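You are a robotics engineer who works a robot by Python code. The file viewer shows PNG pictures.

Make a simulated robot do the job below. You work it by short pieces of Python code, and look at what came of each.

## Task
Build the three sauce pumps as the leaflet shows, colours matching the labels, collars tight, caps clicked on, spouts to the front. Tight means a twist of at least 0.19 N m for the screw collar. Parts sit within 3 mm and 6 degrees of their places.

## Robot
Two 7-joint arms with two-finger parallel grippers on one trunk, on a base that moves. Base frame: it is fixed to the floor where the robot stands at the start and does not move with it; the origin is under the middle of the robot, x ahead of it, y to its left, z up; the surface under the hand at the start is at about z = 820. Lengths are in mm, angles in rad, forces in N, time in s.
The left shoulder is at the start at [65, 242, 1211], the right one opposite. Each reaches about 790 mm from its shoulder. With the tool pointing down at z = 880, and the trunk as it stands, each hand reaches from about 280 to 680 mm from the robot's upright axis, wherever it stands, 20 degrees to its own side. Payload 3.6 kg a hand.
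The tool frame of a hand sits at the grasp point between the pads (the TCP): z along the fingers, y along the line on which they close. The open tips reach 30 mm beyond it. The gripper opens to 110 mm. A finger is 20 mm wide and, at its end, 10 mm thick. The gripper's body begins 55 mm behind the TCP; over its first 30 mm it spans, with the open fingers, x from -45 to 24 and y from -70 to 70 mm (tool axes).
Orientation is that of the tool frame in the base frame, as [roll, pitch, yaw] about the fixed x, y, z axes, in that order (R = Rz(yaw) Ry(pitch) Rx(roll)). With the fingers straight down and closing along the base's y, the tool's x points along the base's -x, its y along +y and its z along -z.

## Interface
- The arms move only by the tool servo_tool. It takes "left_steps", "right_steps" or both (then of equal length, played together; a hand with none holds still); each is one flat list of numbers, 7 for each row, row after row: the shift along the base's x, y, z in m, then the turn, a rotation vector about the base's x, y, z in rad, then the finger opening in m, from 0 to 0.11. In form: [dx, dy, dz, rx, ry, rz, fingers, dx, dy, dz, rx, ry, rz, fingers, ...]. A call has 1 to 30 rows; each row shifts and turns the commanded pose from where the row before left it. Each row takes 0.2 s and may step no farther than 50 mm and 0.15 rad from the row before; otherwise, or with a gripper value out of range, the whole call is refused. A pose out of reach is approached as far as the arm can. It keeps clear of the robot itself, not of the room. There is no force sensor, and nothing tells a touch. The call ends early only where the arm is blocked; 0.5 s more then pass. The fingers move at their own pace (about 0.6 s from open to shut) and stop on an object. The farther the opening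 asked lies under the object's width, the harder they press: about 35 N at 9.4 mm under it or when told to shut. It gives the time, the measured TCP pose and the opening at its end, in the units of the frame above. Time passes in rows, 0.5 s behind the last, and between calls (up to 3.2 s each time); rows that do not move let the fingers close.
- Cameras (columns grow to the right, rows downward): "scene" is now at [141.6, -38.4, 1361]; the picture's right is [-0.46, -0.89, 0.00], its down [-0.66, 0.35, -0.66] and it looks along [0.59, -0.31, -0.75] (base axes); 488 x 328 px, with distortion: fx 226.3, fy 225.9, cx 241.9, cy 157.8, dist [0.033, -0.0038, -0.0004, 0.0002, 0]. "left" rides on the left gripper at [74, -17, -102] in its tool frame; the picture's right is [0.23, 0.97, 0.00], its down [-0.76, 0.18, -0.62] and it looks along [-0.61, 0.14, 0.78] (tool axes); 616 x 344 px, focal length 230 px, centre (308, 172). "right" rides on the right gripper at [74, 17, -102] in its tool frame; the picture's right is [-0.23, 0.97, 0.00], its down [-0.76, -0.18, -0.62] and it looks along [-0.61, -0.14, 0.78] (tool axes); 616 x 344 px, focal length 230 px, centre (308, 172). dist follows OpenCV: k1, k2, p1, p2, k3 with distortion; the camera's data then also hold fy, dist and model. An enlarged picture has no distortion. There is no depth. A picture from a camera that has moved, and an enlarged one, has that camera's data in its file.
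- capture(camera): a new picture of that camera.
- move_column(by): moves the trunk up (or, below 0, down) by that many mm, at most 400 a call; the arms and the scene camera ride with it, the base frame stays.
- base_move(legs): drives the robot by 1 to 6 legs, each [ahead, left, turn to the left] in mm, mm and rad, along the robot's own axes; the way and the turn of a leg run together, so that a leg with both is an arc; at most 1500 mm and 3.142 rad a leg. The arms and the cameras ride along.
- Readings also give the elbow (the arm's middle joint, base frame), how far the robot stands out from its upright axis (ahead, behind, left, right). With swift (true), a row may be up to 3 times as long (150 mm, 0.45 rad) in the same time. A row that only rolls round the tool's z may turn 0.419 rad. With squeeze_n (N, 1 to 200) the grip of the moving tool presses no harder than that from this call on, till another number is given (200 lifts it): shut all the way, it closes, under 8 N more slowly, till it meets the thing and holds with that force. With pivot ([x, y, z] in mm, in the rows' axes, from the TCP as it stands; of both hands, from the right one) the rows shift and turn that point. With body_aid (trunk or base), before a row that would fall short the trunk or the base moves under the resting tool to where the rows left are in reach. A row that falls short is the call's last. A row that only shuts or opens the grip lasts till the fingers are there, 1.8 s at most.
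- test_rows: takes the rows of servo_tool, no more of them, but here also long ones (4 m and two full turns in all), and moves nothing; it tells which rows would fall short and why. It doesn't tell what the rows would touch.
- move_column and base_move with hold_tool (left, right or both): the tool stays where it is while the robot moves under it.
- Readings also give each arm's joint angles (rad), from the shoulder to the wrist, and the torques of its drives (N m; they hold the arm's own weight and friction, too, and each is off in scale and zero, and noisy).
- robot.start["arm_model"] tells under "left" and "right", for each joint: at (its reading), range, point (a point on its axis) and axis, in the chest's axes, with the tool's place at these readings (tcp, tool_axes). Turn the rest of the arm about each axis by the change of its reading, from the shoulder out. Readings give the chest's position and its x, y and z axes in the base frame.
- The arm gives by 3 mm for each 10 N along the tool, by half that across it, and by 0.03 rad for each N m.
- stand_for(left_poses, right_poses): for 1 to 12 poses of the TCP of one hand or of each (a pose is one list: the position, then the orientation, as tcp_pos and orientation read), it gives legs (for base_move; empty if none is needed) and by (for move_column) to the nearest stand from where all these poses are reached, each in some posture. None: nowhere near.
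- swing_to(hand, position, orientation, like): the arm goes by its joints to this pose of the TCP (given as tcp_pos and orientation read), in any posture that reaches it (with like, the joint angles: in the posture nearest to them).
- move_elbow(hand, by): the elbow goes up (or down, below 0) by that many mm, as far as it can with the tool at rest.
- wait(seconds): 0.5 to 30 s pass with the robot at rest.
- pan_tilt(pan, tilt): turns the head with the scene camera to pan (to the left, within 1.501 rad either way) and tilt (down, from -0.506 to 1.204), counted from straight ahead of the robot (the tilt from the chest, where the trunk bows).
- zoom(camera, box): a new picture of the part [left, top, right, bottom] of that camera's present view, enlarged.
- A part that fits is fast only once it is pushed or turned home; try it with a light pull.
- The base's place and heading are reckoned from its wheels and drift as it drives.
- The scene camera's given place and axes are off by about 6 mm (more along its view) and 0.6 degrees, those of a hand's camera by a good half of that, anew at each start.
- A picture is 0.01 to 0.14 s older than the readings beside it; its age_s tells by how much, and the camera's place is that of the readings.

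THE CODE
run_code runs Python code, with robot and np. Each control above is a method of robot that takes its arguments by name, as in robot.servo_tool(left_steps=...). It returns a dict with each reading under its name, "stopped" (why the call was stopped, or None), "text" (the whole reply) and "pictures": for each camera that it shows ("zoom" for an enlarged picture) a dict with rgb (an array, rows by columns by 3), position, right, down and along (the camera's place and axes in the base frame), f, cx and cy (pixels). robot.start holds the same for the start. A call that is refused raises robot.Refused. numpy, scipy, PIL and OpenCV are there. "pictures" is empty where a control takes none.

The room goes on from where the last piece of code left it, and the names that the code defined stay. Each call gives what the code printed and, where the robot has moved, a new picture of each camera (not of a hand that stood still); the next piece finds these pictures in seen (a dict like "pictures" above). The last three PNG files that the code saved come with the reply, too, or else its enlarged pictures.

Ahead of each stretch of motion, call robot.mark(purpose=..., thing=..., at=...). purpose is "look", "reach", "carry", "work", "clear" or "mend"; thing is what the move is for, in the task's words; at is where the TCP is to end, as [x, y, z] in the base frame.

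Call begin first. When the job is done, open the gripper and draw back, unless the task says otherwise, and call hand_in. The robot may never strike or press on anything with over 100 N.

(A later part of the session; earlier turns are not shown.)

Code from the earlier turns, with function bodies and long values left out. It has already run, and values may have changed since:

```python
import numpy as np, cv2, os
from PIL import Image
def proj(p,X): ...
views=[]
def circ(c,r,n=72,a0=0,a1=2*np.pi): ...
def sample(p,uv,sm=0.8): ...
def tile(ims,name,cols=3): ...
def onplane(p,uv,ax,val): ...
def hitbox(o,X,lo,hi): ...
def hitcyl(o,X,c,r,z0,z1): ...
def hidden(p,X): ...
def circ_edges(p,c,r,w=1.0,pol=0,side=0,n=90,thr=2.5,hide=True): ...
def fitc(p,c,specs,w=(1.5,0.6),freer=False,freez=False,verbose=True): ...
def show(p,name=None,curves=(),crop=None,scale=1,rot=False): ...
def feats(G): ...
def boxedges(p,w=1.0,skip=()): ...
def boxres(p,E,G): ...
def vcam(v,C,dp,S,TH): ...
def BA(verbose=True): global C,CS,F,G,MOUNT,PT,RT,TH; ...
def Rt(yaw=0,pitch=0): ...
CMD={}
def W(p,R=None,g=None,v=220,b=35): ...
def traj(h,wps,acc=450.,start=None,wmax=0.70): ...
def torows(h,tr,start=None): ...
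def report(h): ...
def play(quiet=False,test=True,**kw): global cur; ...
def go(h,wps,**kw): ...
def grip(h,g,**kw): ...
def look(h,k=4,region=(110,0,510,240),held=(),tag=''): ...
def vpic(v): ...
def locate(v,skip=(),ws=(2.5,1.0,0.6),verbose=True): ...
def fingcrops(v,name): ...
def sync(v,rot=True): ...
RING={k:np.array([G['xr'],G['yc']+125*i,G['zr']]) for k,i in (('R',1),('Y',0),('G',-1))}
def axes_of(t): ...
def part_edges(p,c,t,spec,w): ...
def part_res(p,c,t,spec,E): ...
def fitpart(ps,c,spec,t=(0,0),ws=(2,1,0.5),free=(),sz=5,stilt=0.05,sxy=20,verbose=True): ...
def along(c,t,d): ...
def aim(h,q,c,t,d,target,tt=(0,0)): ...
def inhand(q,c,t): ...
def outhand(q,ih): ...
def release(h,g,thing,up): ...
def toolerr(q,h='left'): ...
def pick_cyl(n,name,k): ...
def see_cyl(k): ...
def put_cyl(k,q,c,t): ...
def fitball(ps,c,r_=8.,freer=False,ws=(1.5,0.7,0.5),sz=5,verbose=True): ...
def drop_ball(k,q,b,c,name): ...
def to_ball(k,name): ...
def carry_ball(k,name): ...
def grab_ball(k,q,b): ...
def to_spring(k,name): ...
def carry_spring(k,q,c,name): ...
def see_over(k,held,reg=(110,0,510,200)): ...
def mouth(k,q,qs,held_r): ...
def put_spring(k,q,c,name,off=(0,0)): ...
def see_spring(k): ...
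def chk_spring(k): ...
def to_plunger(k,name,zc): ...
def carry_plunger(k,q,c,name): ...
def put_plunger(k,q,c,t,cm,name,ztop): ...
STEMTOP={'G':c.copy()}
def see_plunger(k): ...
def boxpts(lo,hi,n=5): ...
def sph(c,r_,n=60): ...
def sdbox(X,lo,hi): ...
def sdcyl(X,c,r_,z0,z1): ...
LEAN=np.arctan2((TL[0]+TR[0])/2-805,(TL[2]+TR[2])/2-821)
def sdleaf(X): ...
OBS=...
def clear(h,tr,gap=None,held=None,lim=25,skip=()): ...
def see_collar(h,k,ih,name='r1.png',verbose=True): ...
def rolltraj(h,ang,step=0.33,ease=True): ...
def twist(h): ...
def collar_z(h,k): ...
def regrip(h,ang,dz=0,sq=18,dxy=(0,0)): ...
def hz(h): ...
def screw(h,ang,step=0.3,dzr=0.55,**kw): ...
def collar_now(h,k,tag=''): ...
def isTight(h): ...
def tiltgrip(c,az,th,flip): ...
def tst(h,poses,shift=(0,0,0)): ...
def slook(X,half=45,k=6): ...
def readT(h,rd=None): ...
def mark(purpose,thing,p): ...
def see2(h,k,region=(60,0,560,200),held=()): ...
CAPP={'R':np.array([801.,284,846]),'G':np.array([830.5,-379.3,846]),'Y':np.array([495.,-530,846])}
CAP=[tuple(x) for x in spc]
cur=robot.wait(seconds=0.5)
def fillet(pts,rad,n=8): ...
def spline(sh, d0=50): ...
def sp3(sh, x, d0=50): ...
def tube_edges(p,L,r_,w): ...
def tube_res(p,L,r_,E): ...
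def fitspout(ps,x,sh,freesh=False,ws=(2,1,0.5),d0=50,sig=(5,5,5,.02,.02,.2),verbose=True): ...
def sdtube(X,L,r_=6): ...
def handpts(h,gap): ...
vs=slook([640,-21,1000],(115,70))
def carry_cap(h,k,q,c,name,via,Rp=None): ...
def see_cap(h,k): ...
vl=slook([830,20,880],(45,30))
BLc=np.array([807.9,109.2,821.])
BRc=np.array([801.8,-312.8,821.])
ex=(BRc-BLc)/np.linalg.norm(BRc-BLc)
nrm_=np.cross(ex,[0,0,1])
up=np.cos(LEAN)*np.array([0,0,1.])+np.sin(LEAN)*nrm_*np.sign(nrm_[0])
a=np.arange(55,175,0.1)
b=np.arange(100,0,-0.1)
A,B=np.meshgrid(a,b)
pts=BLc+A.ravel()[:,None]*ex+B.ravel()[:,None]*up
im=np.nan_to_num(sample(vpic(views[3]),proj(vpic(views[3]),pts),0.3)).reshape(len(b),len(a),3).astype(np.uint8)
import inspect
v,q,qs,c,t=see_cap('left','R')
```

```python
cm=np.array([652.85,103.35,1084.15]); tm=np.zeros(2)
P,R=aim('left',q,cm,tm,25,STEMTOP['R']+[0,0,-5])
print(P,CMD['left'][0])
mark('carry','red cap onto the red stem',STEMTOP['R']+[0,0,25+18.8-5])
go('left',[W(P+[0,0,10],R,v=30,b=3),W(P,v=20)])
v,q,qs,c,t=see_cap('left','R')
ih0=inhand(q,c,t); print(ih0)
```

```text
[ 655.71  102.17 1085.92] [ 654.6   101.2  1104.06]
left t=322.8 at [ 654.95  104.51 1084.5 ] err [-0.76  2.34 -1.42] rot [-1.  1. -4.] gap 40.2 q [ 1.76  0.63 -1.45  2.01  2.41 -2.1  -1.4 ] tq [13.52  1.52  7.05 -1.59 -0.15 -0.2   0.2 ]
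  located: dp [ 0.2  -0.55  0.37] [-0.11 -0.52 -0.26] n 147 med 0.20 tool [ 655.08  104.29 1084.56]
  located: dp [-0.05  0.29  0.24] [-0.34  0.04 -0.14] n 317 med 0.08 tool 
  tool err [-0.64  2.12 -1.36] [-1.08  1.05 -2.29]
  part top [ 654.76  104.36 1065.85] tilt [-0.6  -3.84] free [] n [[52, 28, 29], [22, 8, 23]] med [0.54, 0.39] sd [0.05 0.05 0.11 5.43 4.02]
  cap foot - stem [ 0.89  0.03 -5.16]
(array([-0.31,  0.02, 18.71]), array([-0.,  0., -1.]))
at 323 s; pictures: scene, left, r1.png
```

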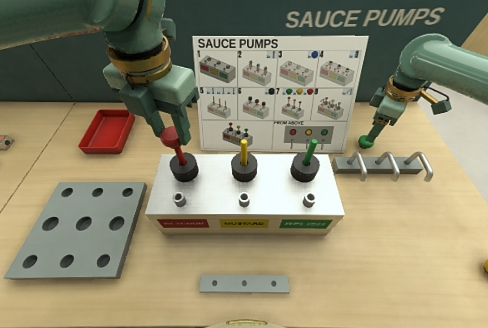

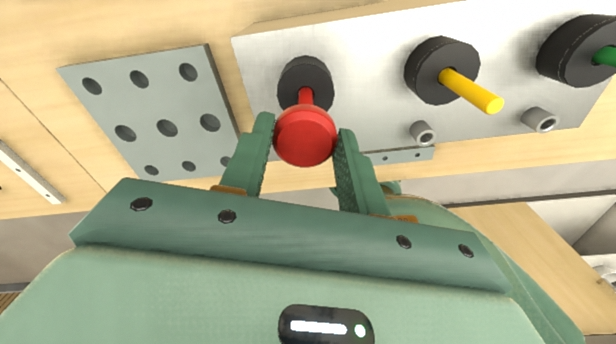

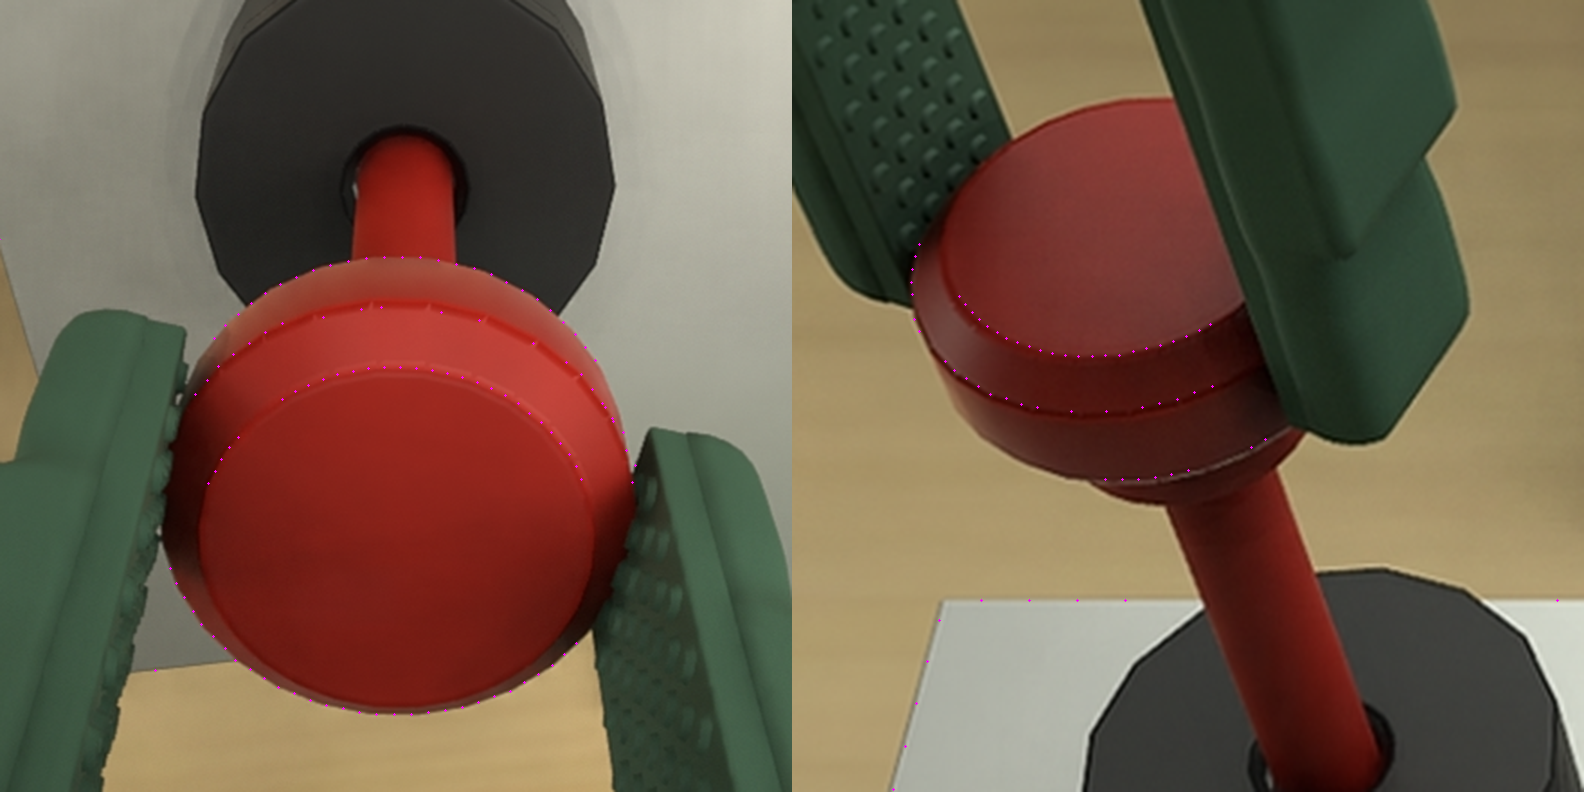

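```python
mark('work','press the red cap on until it clicks',STEMTOP['R']+[0,0,25+18.8-15])
go('left',[W(CMD['left'][0]+[-0.7,0,-10],v=20)])
v,q,qs,c,t=see_cap('left','R')
print(inhand(q,c,t))
```

```text
left t=323.6 at [ 653.93  104.61 1080.7 ] err [-1.08  2.44  4.78] rot [-1. -4. -2.] gap 40.2 q [ 1.75  0.64 -1.44  2.02  2.39 -2.09 -1.41] tq [ 9.62  1.07  3.71 -1.4  -0.16 -0.15  0.18]
  located: dp [ 0.35 -0.62 -0.22] [-1.   -0.66 -0.73] n 143 med 0.23 tool [ 654.54  104.06 1080.06]
  located: dp [-0.1   0.36  0.15] [-0.47 -0.01 -0.22] n 318 med 0.08 tool 
  tool err [-0.47  1.89  4.14] [-1.95 -3.84 -1.93]
  part top [ 654.41  104.35 1061.39] tilt [-3.34 -9.64] free [] n [[50, 28, 31], [19, 10, 22]] med [0.57, 0.31] sd [0.05 0.05 0.1  5.51 4.07]
  cap foot - stem [ 0.69 -0.05 -9.61]
(array([-0.3 , -0.23, 18.67]), array([-0.01,  0.  , -1.  ]))
at 324 s; pictures: scene, left, r1.png
```

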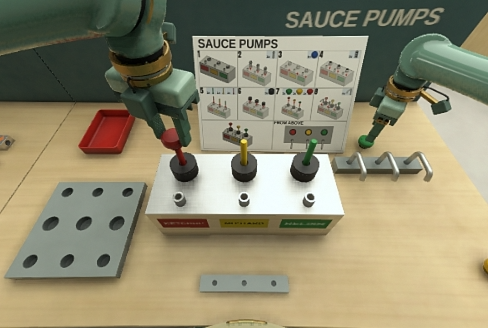

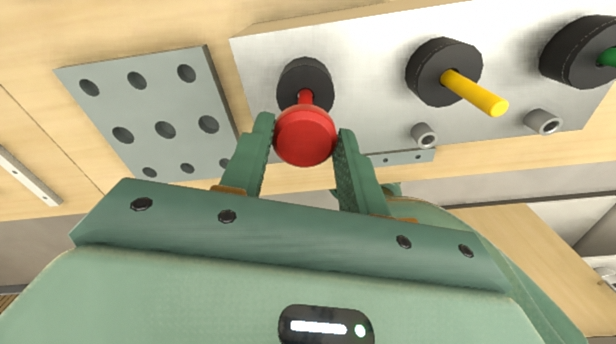

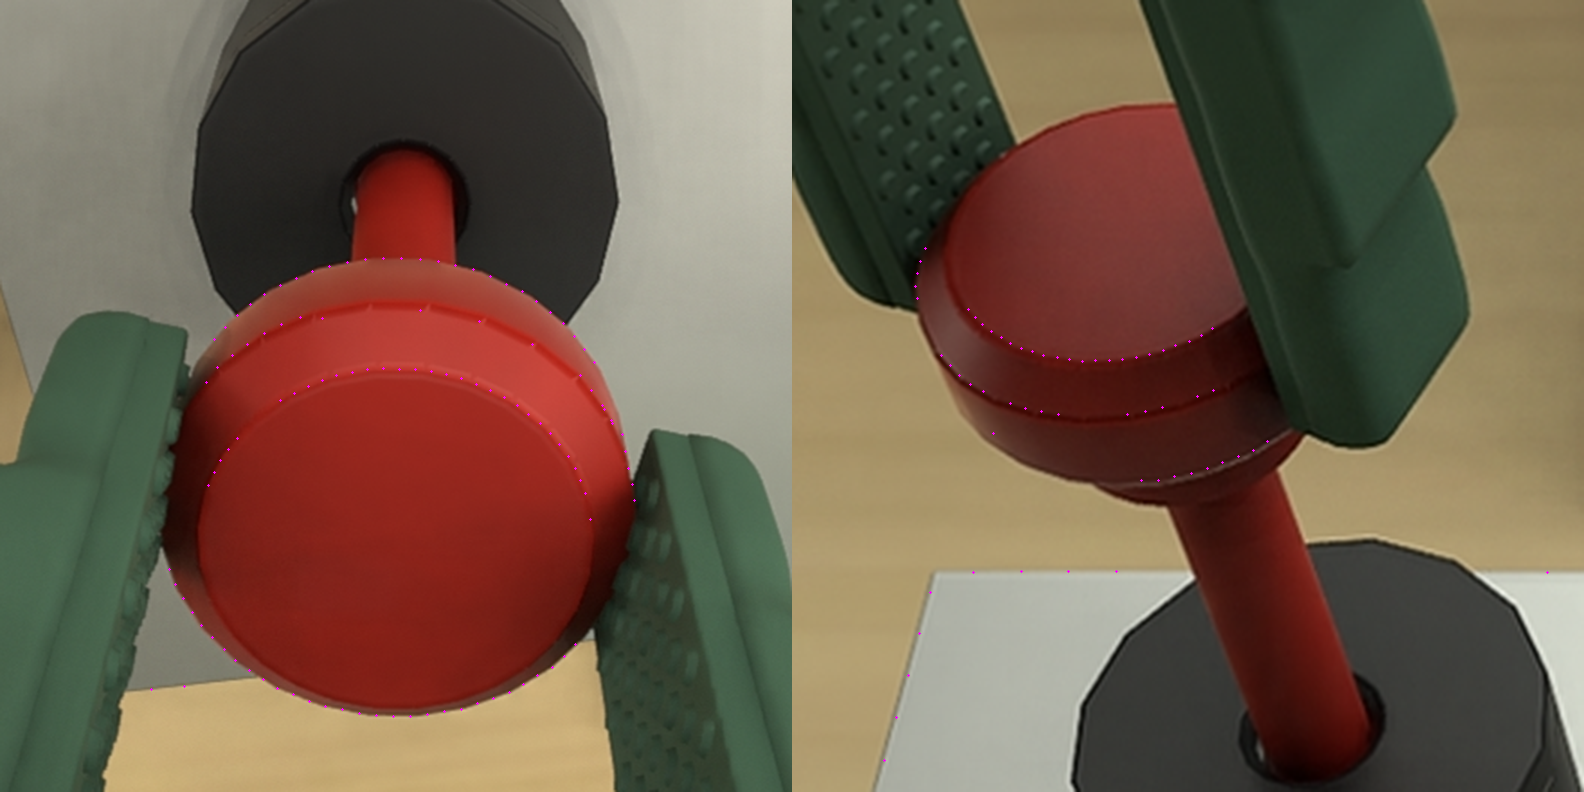

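```python
go('left',[W(CMD['left'][0]+[0,0,-3.5],v=15)])
v,q,qs,c,t=see_cap('left','R')
print(inhand(q,c,t))
```

```text
left t=324.4 at [ 654.61  104.79 1078.2 ] err [-0.4   2.63  5.78] rot [-3. -3. -2.] gap 40.2 q [ 1.75  0.64 -1.44  2.01  2.38 -2.09 -1.41] tq [ 7.76  0.75  1.14 -1.93 -0.15 -0.34  0.14]
  located: dp [ 0.29 -0.27  0.62] [-0.58 -0.42 -0.05] n 137 med 0.19 tool [ 654.45  103.99 1079.07]
  located: dp [-0.08  0.28  0.17] [-0.57 -0.08 -0.2 ] n 317 med 0.08 tool 
  tool err [-0.56  1.82  6.66] [-3.04 -3.65 -1.94]
  part top [ 654.32  104.27 1060.36] tilt [-2.64 -7.87] free [] n [[50, 28, 31], [23, 7, 23]] med [0.62, 0.35] sd [0.05 0.05 0.11 5.52 4.32]
  cap foot - stem [  0.55  -0.11 -10.64]
(array([-0.31, -0.25, 18.71]), array([-0.,  0., -1.]))
at 324 s; pictures: scene, r1.png
```

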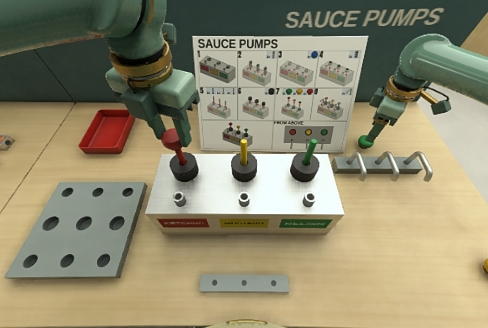

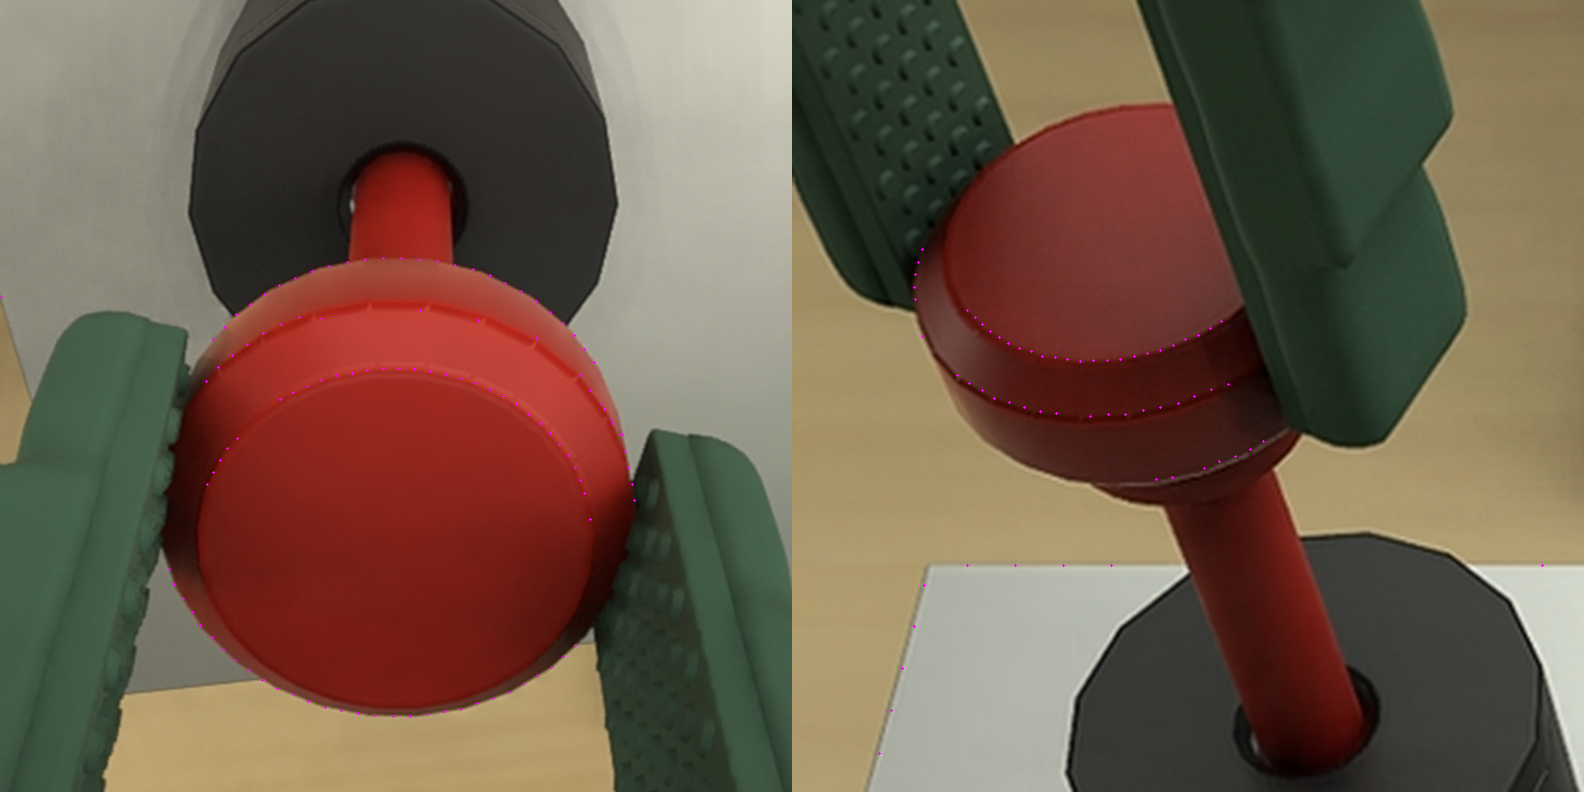

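```python
z_a=robot.zoom(camera='left',box=[275,55,335,115])['pictures']['zoom']['rgb']
mark('work','light pull on the red cap',STEMTOP['R']+[0,0,25+18.8-4])
go('left',[W(CMD['left'][0]+[0,0,14],v=30)])
v,q,qs,c,t=see_cap('left','R')
print(inhand(q,c,t))
z_b=robot.zoom(camera='left',box=[275,55,335,115])['pictures']['zoom']['rgb']
tile([z_a,z_b],'r2.png')
```

```text
left t=325.2 at [ 654.58  105.11 1086.1 ] err [-0.43  2.94 -0.32] rot [-0. -2. -2.] gap 40.2 q [ 1.77  0.64 -1.45  2.01  2.41 -2.1  -1.4 ] tq [13.23  0.92  6.68 -2.49  0.   -0.31  0.12]
  located: dp [ 0.48 -0.58  0.17] [-0.87 -0.59 -1.52] n 155 med 0.19 tool [ 654.27  104.2  1086.05]
  located: dp [-0.01  0.3   0.23] [-0.3   0.   -0.17] n 315 med 0.07 tool 
  tool err [-0.74  2.03 -0.36] [-0.84 -2.31 -2.33]
  part top [ 654.02  104.27 1067.35] tilt [ 0.97 -7.54] free [] n [[52, 28, 32], [25, 9, 23]] med [0.64, 0.38] sd [0.05 0.05 0.1  5.33 4.  ]
  cap foot - stem [ 0.25 -0.02 -3.65]
(array([-0.31,  0.02, 18.7 ]), array([-0.,  0., -1.]))
at 325 s; pictures: scene, left, r1.png, r2.png
```

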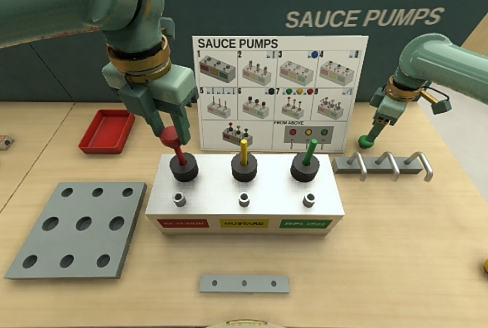

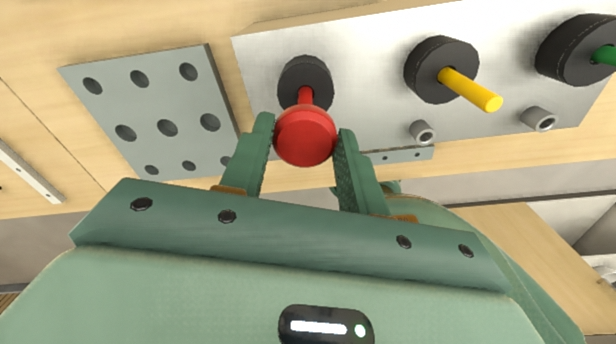

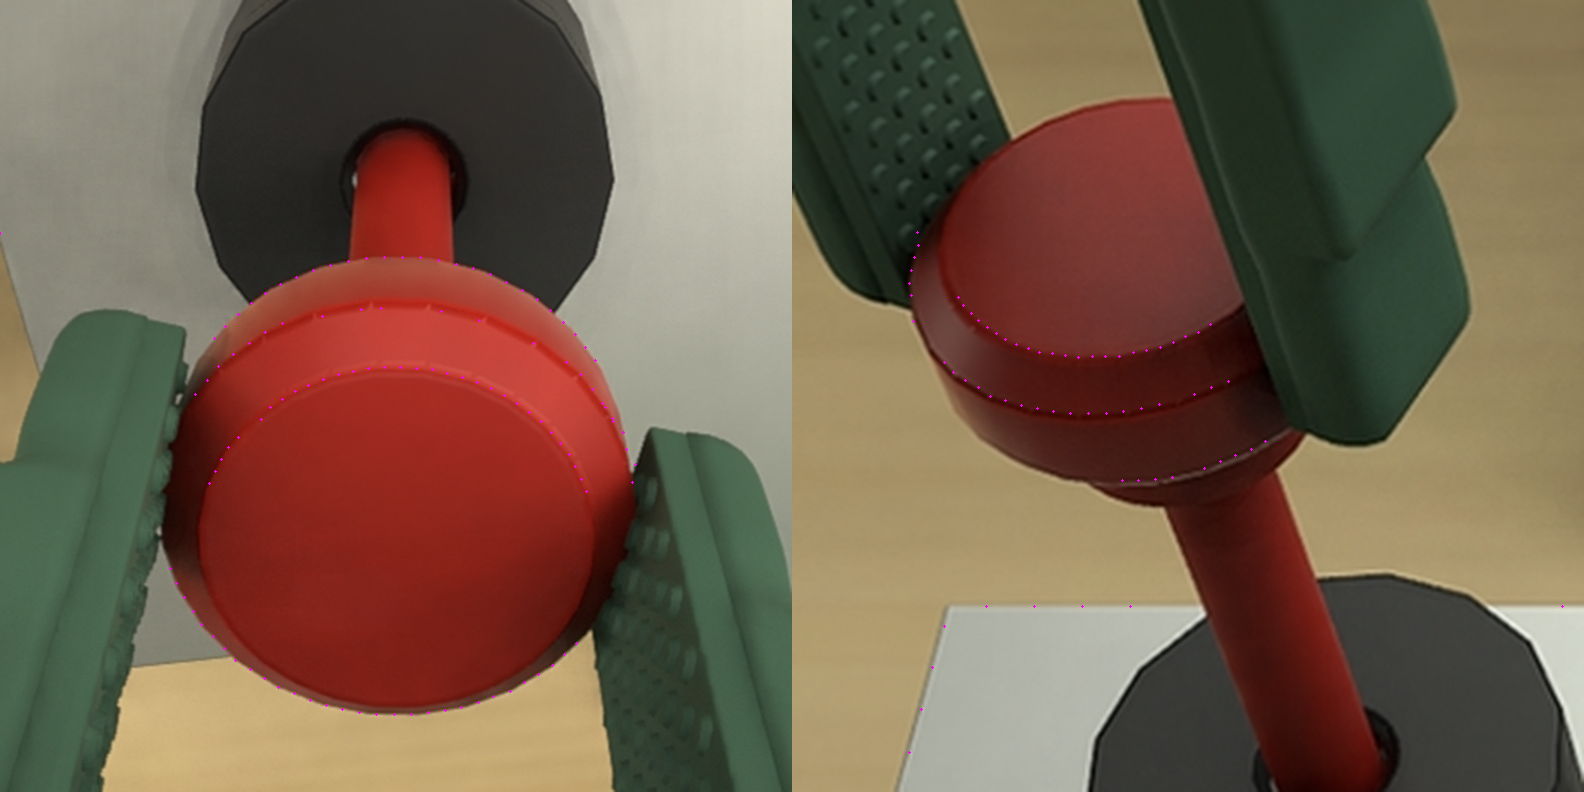

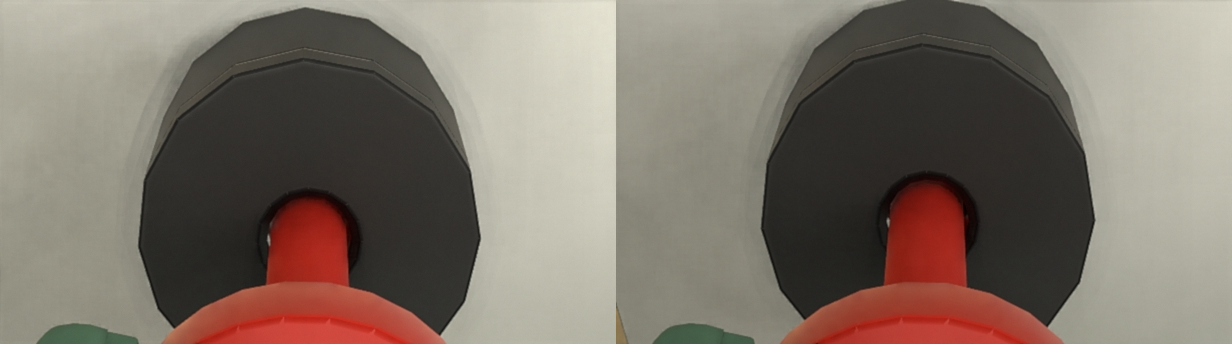

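```python
mark('work','light pull on the red cap',STEMTOP['R']+[0,0,25+18.8+17])
go('left',[W(CMD['left'][0]+[0,0,21],v=40)])
v,q,qs,c,t=see_cap('left','R')
print(inhand(q,c,t))
z_c=robot.zoom(camera='left',box=[275,45,335,105])['pictures']['zoom']['rgb']
tile([z_b,z_c],'r2.png')
```

```text
left t=326.3 at [ 654.83  104.78 1106.3 ] err [-0.18  2.61 -1.12] rot [ 0. -1. -2.] gap 40.2 q [ 1.83  0.63 -1.45  1.99  2.48 -2.12 -1.4 ] tq [13.99  0.82  7.15 -2.56 -0.04 -0.33  0.13]
  located: dp [ 0.44 -0.73  1.01] [-1.07 -0.08 -0.15] n 151 med 0.16 tool [ 655.18  103.85 1107.03]
  located: dp [-0.08  0.26  0.24] [-0.37  0.05 -0.14] n 319 med 0.07 tool 
  tool err [ 0.17  1.68 -0.39] [-0.42 -0.22 -2.3 ]
  part top [ 654.88  103.92 1088.34] tilt [ 2.76 -6.19] free [] n [[53, 28, 30], [14, 9, 22]] med [0.56, 0.5] sd [0.06 0.05 0.11 5.37 4.  ]
  cap foot - stem [ 1.07 -0.32 17.34]
(array([-0.31,  0.03, 18.69]), array([-0.  ,  0.01, -1.  ]))
at 326 s; pictures: scene, left, r1.png, r2.png
```

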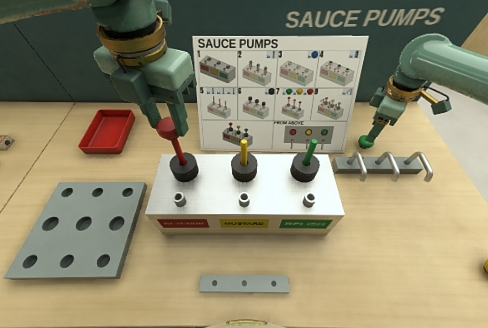

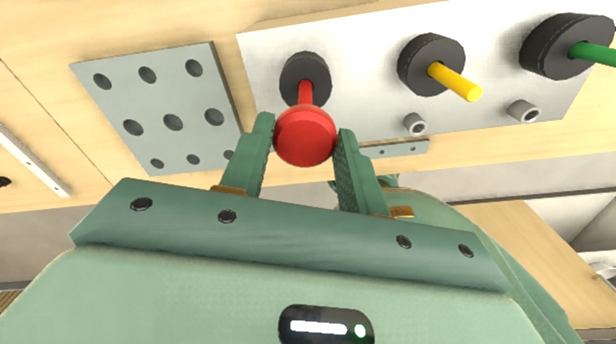

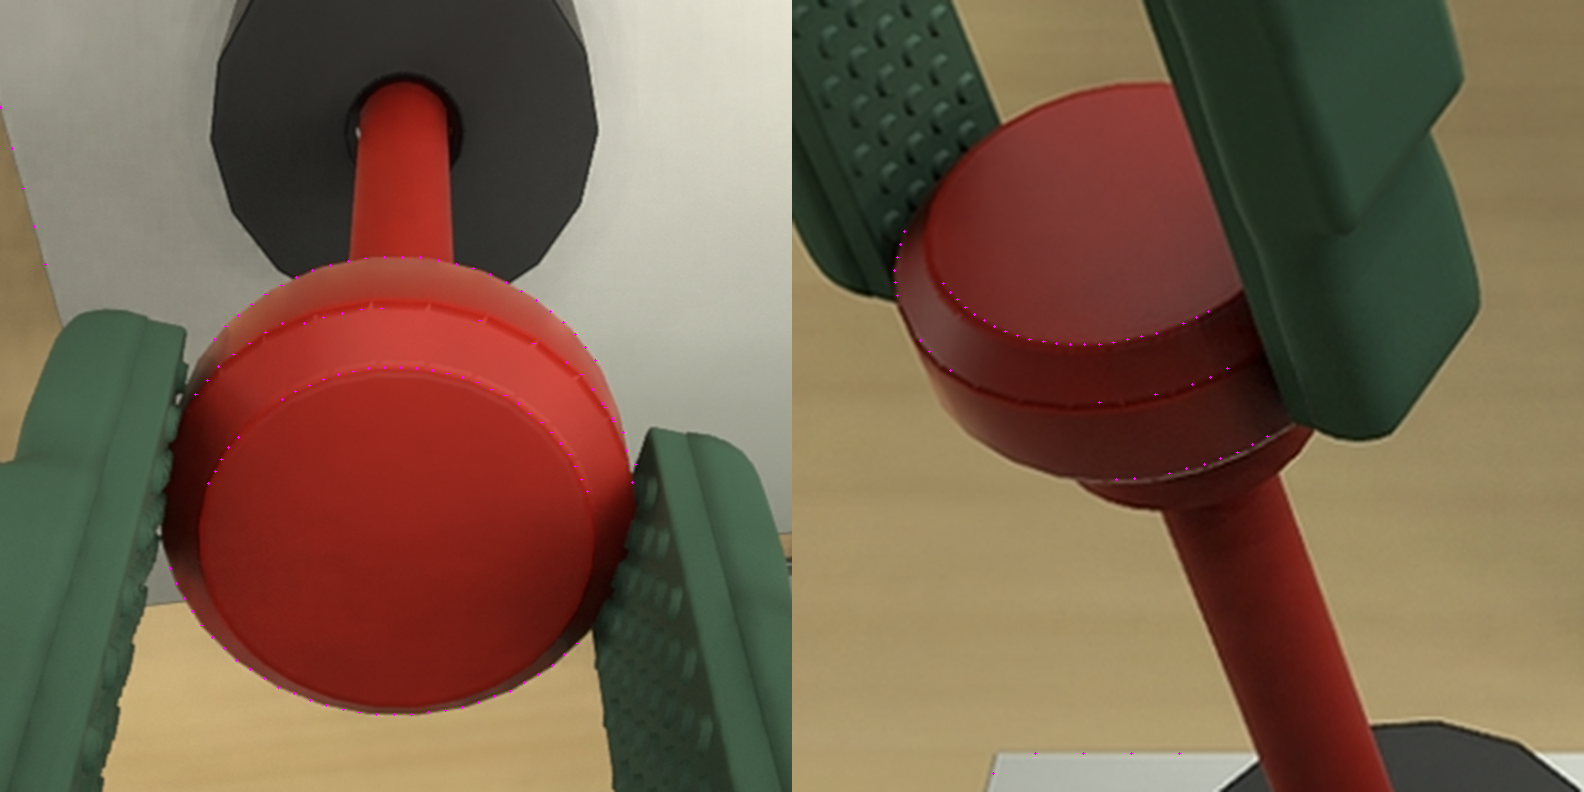

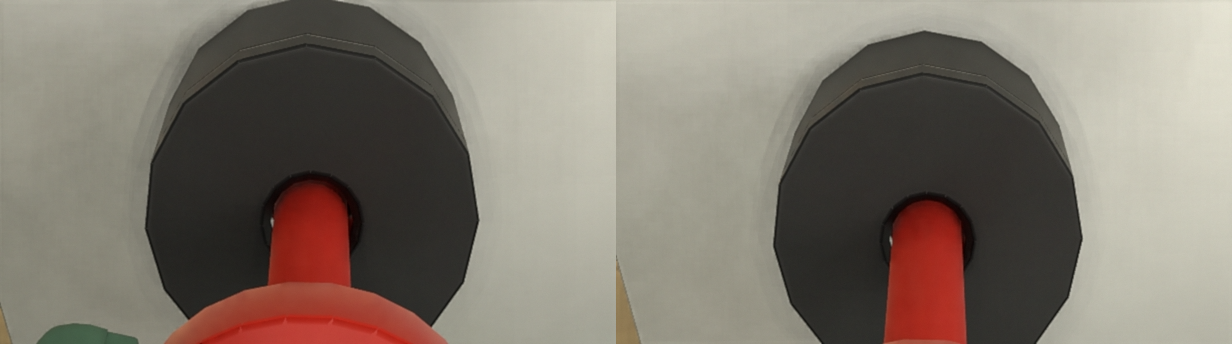

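```python
mark('work','set the red plunger with its cap back down',STEMTOP['R']+[0,0,25+18.8-10])
P0=CMD['left'][0].copy()
go('left',[W(P0+[-0.5,0,-18],v=60,b=4),W(P0+[-0.6,0,-28],v=25)])
P1=CMD['left'][0].copy()
wps=[W(P1+[0,0,45],g=0.062,b=25),W([620,340,1130],Rt(-3.0,0),g=0.062)]
tr=traj('left',wps); print(robot.test_rows(left_steps=sum(torows('left',tr),[]))['text'])
print(list(OBS.keys()))
clear('left',tr)
```

```text
left t=327.8 at [ 653.38  104.37 1079.3 ] err [-1.04  2.21 -0.12] rot [-1. -4. -3.] gap 40.2 q [ 1.75  0.64 -1.45  2.02  2.39 -2.09 -1.4 ] tq [13.83  1.08  6.81 -1.78  0.15 -0.22  0.22]
every row is in reach
['box', 'leaf', 'wall', 'table', 'tray', 'stemR', 'sockR', 'stemY', 'sockY', 'stemG', 'sockG', 'colY', 'colR', 'capG', 'colG', 'sp3', 'sp2', 'sp1', 'sprack']
  clearance 9 rows {}
at 328 s; pictures: scene, left
```

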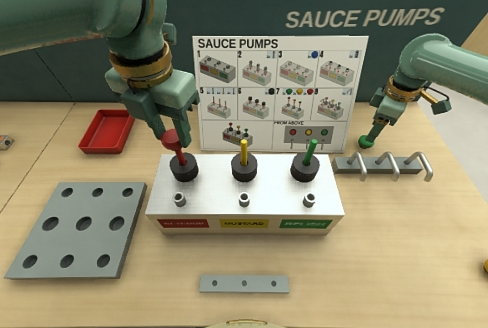

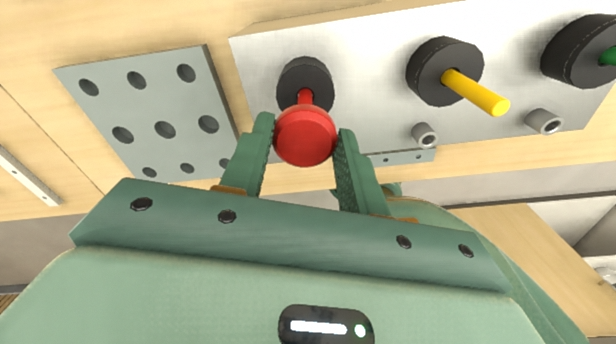

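```python
wps=[W(P1+[0,0,45],g=0.062,b=25),W([640,340,1130],g=0.062)]
tr=[[P1,CMD['left'][1],0.062]]+traj('left',wps); print(robot.test_rows(left_steps=sum(torows('left',tr),[]))['text'])
mark('clear','red cap',[640,340,1130])
grip('left',0.062,quiet=True)
go('left',wps)
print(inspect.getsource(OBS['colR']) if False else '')
def cylobs(c,r,z0,z1):
    c=np.array(c[:2],float)
    def f(X):
        dr=np.linalg.norm(X[:,:2]-c,axis=1)-r; dz=np.maximum(z0-X[:,2],X[:,2]-z1)
        return np.where((dr<0)&(dz<0),np.maximum(dr,dz),np.hypot(np.maximum(dr,0),np.maximum(dz,0)))
    return f
OBS['topR']=cylobs(STEMTOP['R'],21,1035,1061)
vs=slook(RING['R']*[1,0.6,1]+[-15,0,55],(110,85)); vs['occ']=[(RING[j],28,943,985) for j in RING]+[(RING[j],7,955,1047) for j in RING]; qs=locate(vs,skip=['ri','ro']); qs['occ']=[]
cR,tR,_=fitpart([qs],np.r_[STEMTOP['R'][:2],1060.6],CAP,stilt=0.005,sz=3,sxy=0.3,ws=(2.5,1.5,1,0.6))
u=proj(qs,cR-[0,0,40])[0]; show(qs,'r1.png',crop=(u[0]-200,u[1]-200,u[0]+200,u[1]+200),scale=2)
v=look('right',region=(160,0,460,220),tag='green cap'); q=vpic(v)
c,t,_=fitpart([q],np.r_[CAPP['G'][:2],845.8],CAP,stilt=0.002,sz=0.7,ws=(3,2,1,0.6)); print(q['tool'][0],toolerr(q,'right'))
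u=proj(q,c)[0]; show(q,'r2.png',crop=(u[0]-250,u[1]-200,u[0]+250,u[1]+200),scale=2)
```

```text
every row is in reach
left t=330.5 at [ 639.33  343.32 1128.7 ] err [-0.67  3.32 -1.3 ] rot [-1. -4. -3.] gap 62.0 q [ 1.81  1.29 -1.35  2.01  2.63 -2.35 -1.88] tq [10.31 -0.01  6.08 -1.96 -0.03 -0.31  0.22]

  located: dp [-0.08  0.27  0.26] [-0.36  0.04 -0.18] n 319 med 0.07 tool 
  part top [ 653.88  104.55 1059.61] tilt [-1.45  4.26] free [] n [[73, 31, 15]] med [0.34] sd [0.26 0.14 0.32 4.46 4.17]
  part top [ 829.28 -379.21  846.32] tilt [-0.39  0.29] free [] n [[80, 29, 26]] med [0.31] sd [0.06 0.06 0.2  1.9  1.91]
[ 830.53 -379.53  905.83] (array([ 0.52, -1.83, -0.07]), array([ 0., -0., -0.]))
at 331 s; pictures: scene, left, r1.png, r2.png
```

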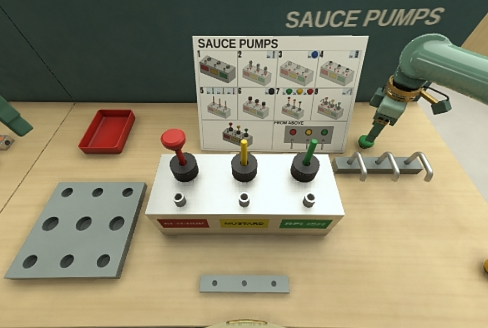

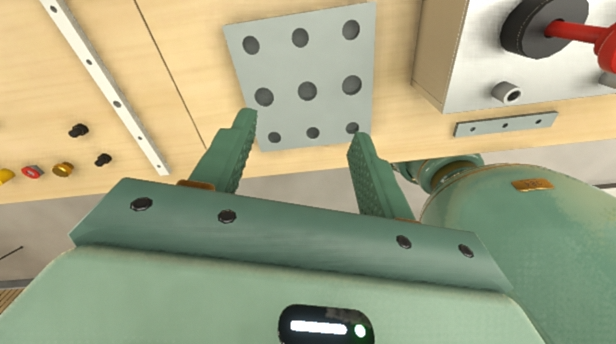

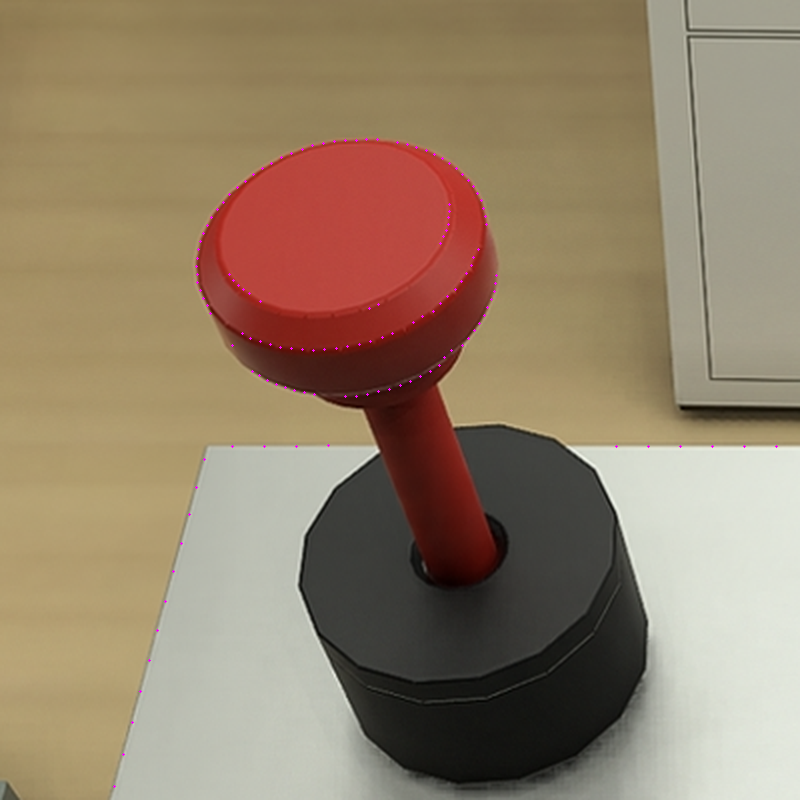

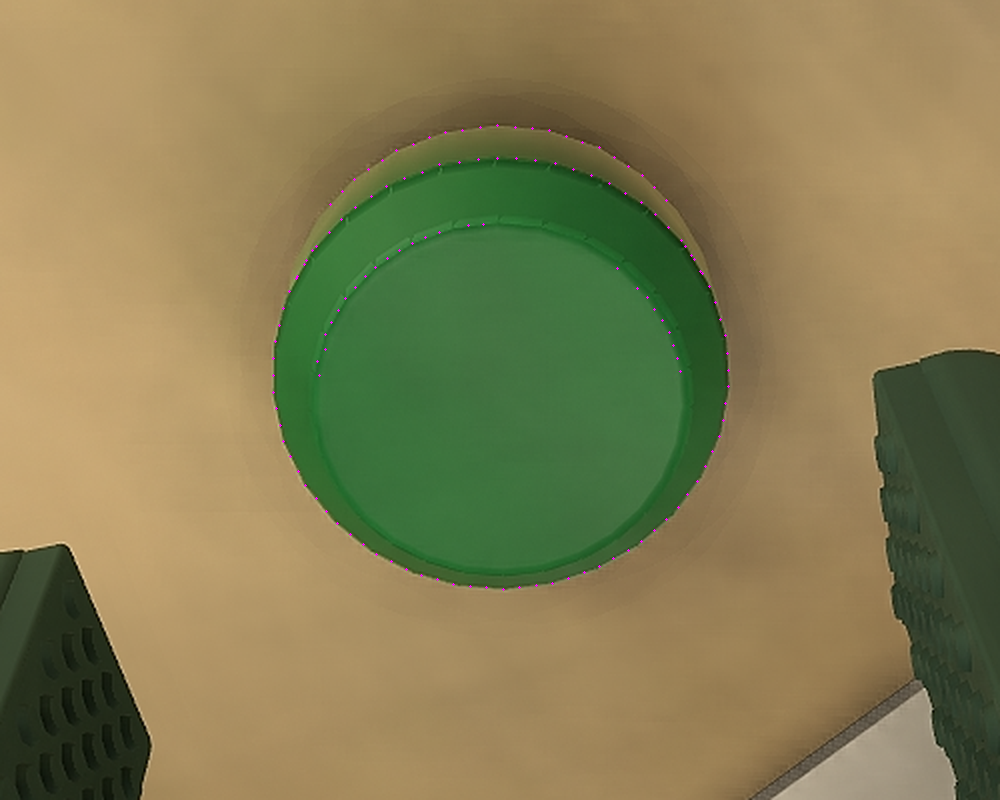

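```python
g=CMD['right'][0]+(np.r_[c[:2],845.8+18]-q['tool'][0]); e=q['tool'][0]-CMD['right'][0]
Pp=STEMTOP['G']+[0,0,25+18+13]-e*0.7
viaG=[W([790,-360,1060],b=70),W(Pp+[15,-25,25],b=25)]
wps=[W(g+[0,0,60],b=25)]+viaG+[W(Pp+[0,0,10],None,b=8),W(Pp)]
tr=traj('right',wps,start=[g,CMD['right'][1],0.0]); clear('right',tr,gap=42,held=np.r_[circ([0,0,20],21,16),circ([0,0,43],13,16),[[0,0,43]]],skip=('table','capG'),lim=30)
print(tst('right',[(x[0],x[1]) for x in [[g,CMD['right'][1]]]+tr]))
print(tst('right',[(x[0],x[1]) for x in [[g,CMD['right'][1]]]+tr[::2]+[[Pp-[0,0,35],CMD['right'][1]]]]))
clear('right',[[g,CMD['right'][1],0.06]],lim=30)
```

```text
clearance 14 rows {('fing', 'sprack'): (27.4, 0), ('body', 'leaf'): (25.1, 0), ('held', 'stemG'): (12.0, 13), ('fing', 'stemG'): (29.0, 13)}
every row is in reach
every row is in reach
  clearance 1 rows {('fing', 'table'): (12.9, 0), ('fing', 'capG'): (7.1, 0), ('fing', 'sprack'): (19.9, 0), ('body', 'leaf'): (22.5, 0), ('body', 'sp2'): (29.3, 0)}
at 331 s; pictures: scene
```

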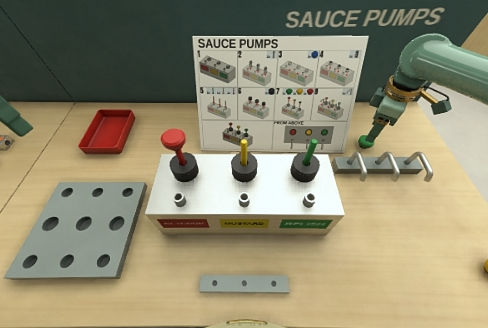

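```python
mark('reach','green cap',np.r_[c[:2],863.8])
carry_cap('right','G',q,c,'green cap',viaG)
OBS.pop('capG')
v,q,qs,c,t=see_cap('right','G'); print(inhand(q,c,t))
```

```text
right t=332.6 at [ 828.73 -380.11  863.6 ] err [-0.03 -2.73 -0.27] rot [ 1. -0. -1.] gap 40.6 q [ 1.36  0.68 -1.49  0.98  1.89 -1.57 -0.22] tq [16.6   2.47  5.34  0.59 -0.01  0.1  -0.01]
  clearance 14 rows {('held', 'stemG'): (12.0, 13)}
right t=335.8 at [ 654.02 -145.96 1102.3 ] err [ 0.42 -1.53  0.25] rot [ 0.  0. -3.] gap 40.6 q [ 1.99  0.62 -1.64  2.    2.44 -1.9   0.98] tq [12.91  0.17  7.31 -1.27 -0.05  0.08 -0.11]
  located: dp [-0.91  0.54  0.45] [-0.87  0.11  0.33] n 183 med 0.21 tool [ 653.78 -146.04 1103.16]
  located: dp [-0.14  0.24  0.22] [-0.27 -0.1   0.11] n 401 med 0.07 tool 
  tool err [ 0.18 -1.61  1.11] [-0.11 -1.27 -2.9 ]
  part top [ 653.37 -146.15 1085.99] tilt [-12.21  -1.19] free [] n [[59, 30, 24], [12, 3, 9]] med [0.5, 0.53] sd [0.08 0.07 0.2  4.8  4.42]
  cap foot - stem [-0.56 -0.74 14.99]
(array([ 0.32,  0.3 , 17.17]), array([-0.01,  0.01, -1.  ]))
at 336 s; pictures: scene, right, r1.png
```

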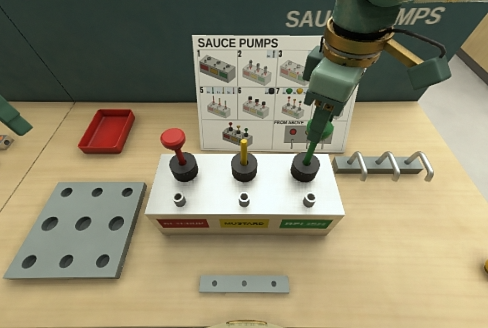

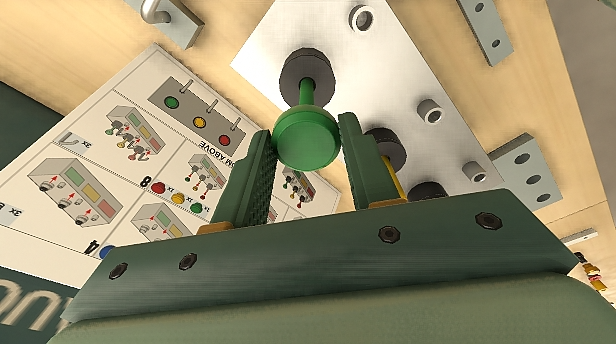

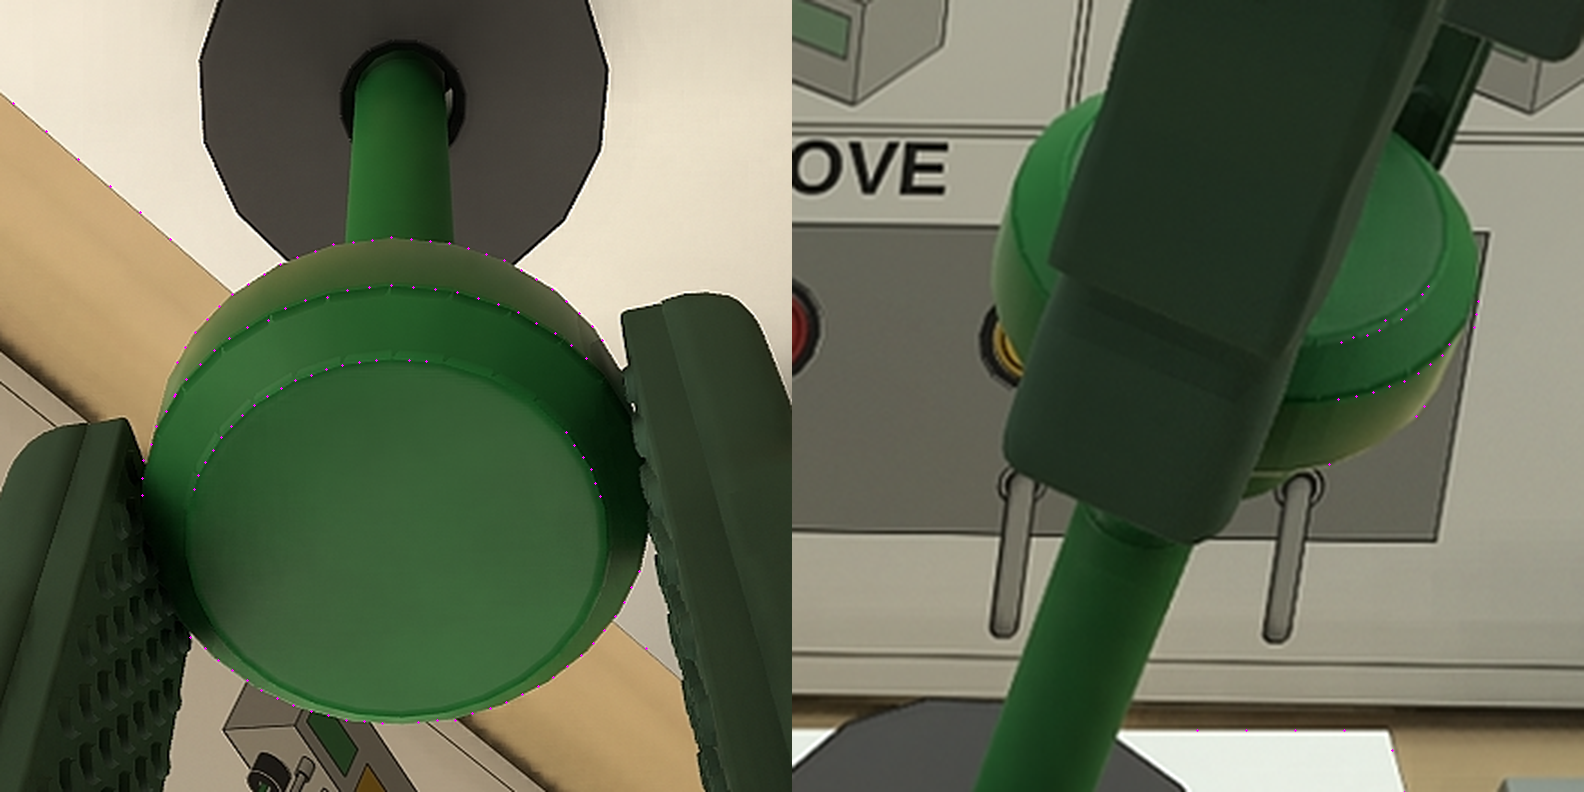

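```python
P,R=aim('right',q,c,t*0.3,25,STEMTOP['G']+[0,0,-5]); print(P-CMD['right'][0])
mark('carry','green cap onto the green stem',STEMTOP['G']+[0,0,25+17.5-5])
go('right',[W(P+[0,0,10],R,v=35,b=3),W(P,v=20)])
v,q,qs,c,t=see_cap('right','G'); print(inhand(q,c,t))
```

```text
[  0.6    0.37 -19.99]
right t=337.1 at [ 654.08 -145.61 1082.1 ] err [-0.11 -1.55  0.04] rot [-4.  2. -3.] gap 40.6 q [ 1.94  0.62 -1.66  2.    2.38 -1.87  0.98] tq [13.6  -0.62  6.91 -1.61 -0.22  0.09 -0.08]
  located: dp [0.48 0.2  0.4 ] [-0.6  -0.69  0.36] n 167 med 0.19 tool [ 654.94 -145.05 1082.3 ]
  located: dp [-0.14  0.3   0.22] [-0.24 -0.1   0.13] n 404 med 0.06 tool 
  tool err [ 0.75 -0.99  0.23] [-4.56  0.57 -2.95]
  part top [ 654.48 -145.2  1065.2 ] tilt [-12.68   3.76] free [] n [[59, 30, 26], [11, 11, 3]] med [0.51, 0.43] sd [0.08 0.07 0.2  4.84 4.51]
  cap foot - stem [ 0.42  0.19 -5.8 ]
(array([ 0.36,  0.3 , 17.1 ]), array([-0.01,  0.  , -1.  ]))
at 337 s; pictures: scene, right, r1.png
```

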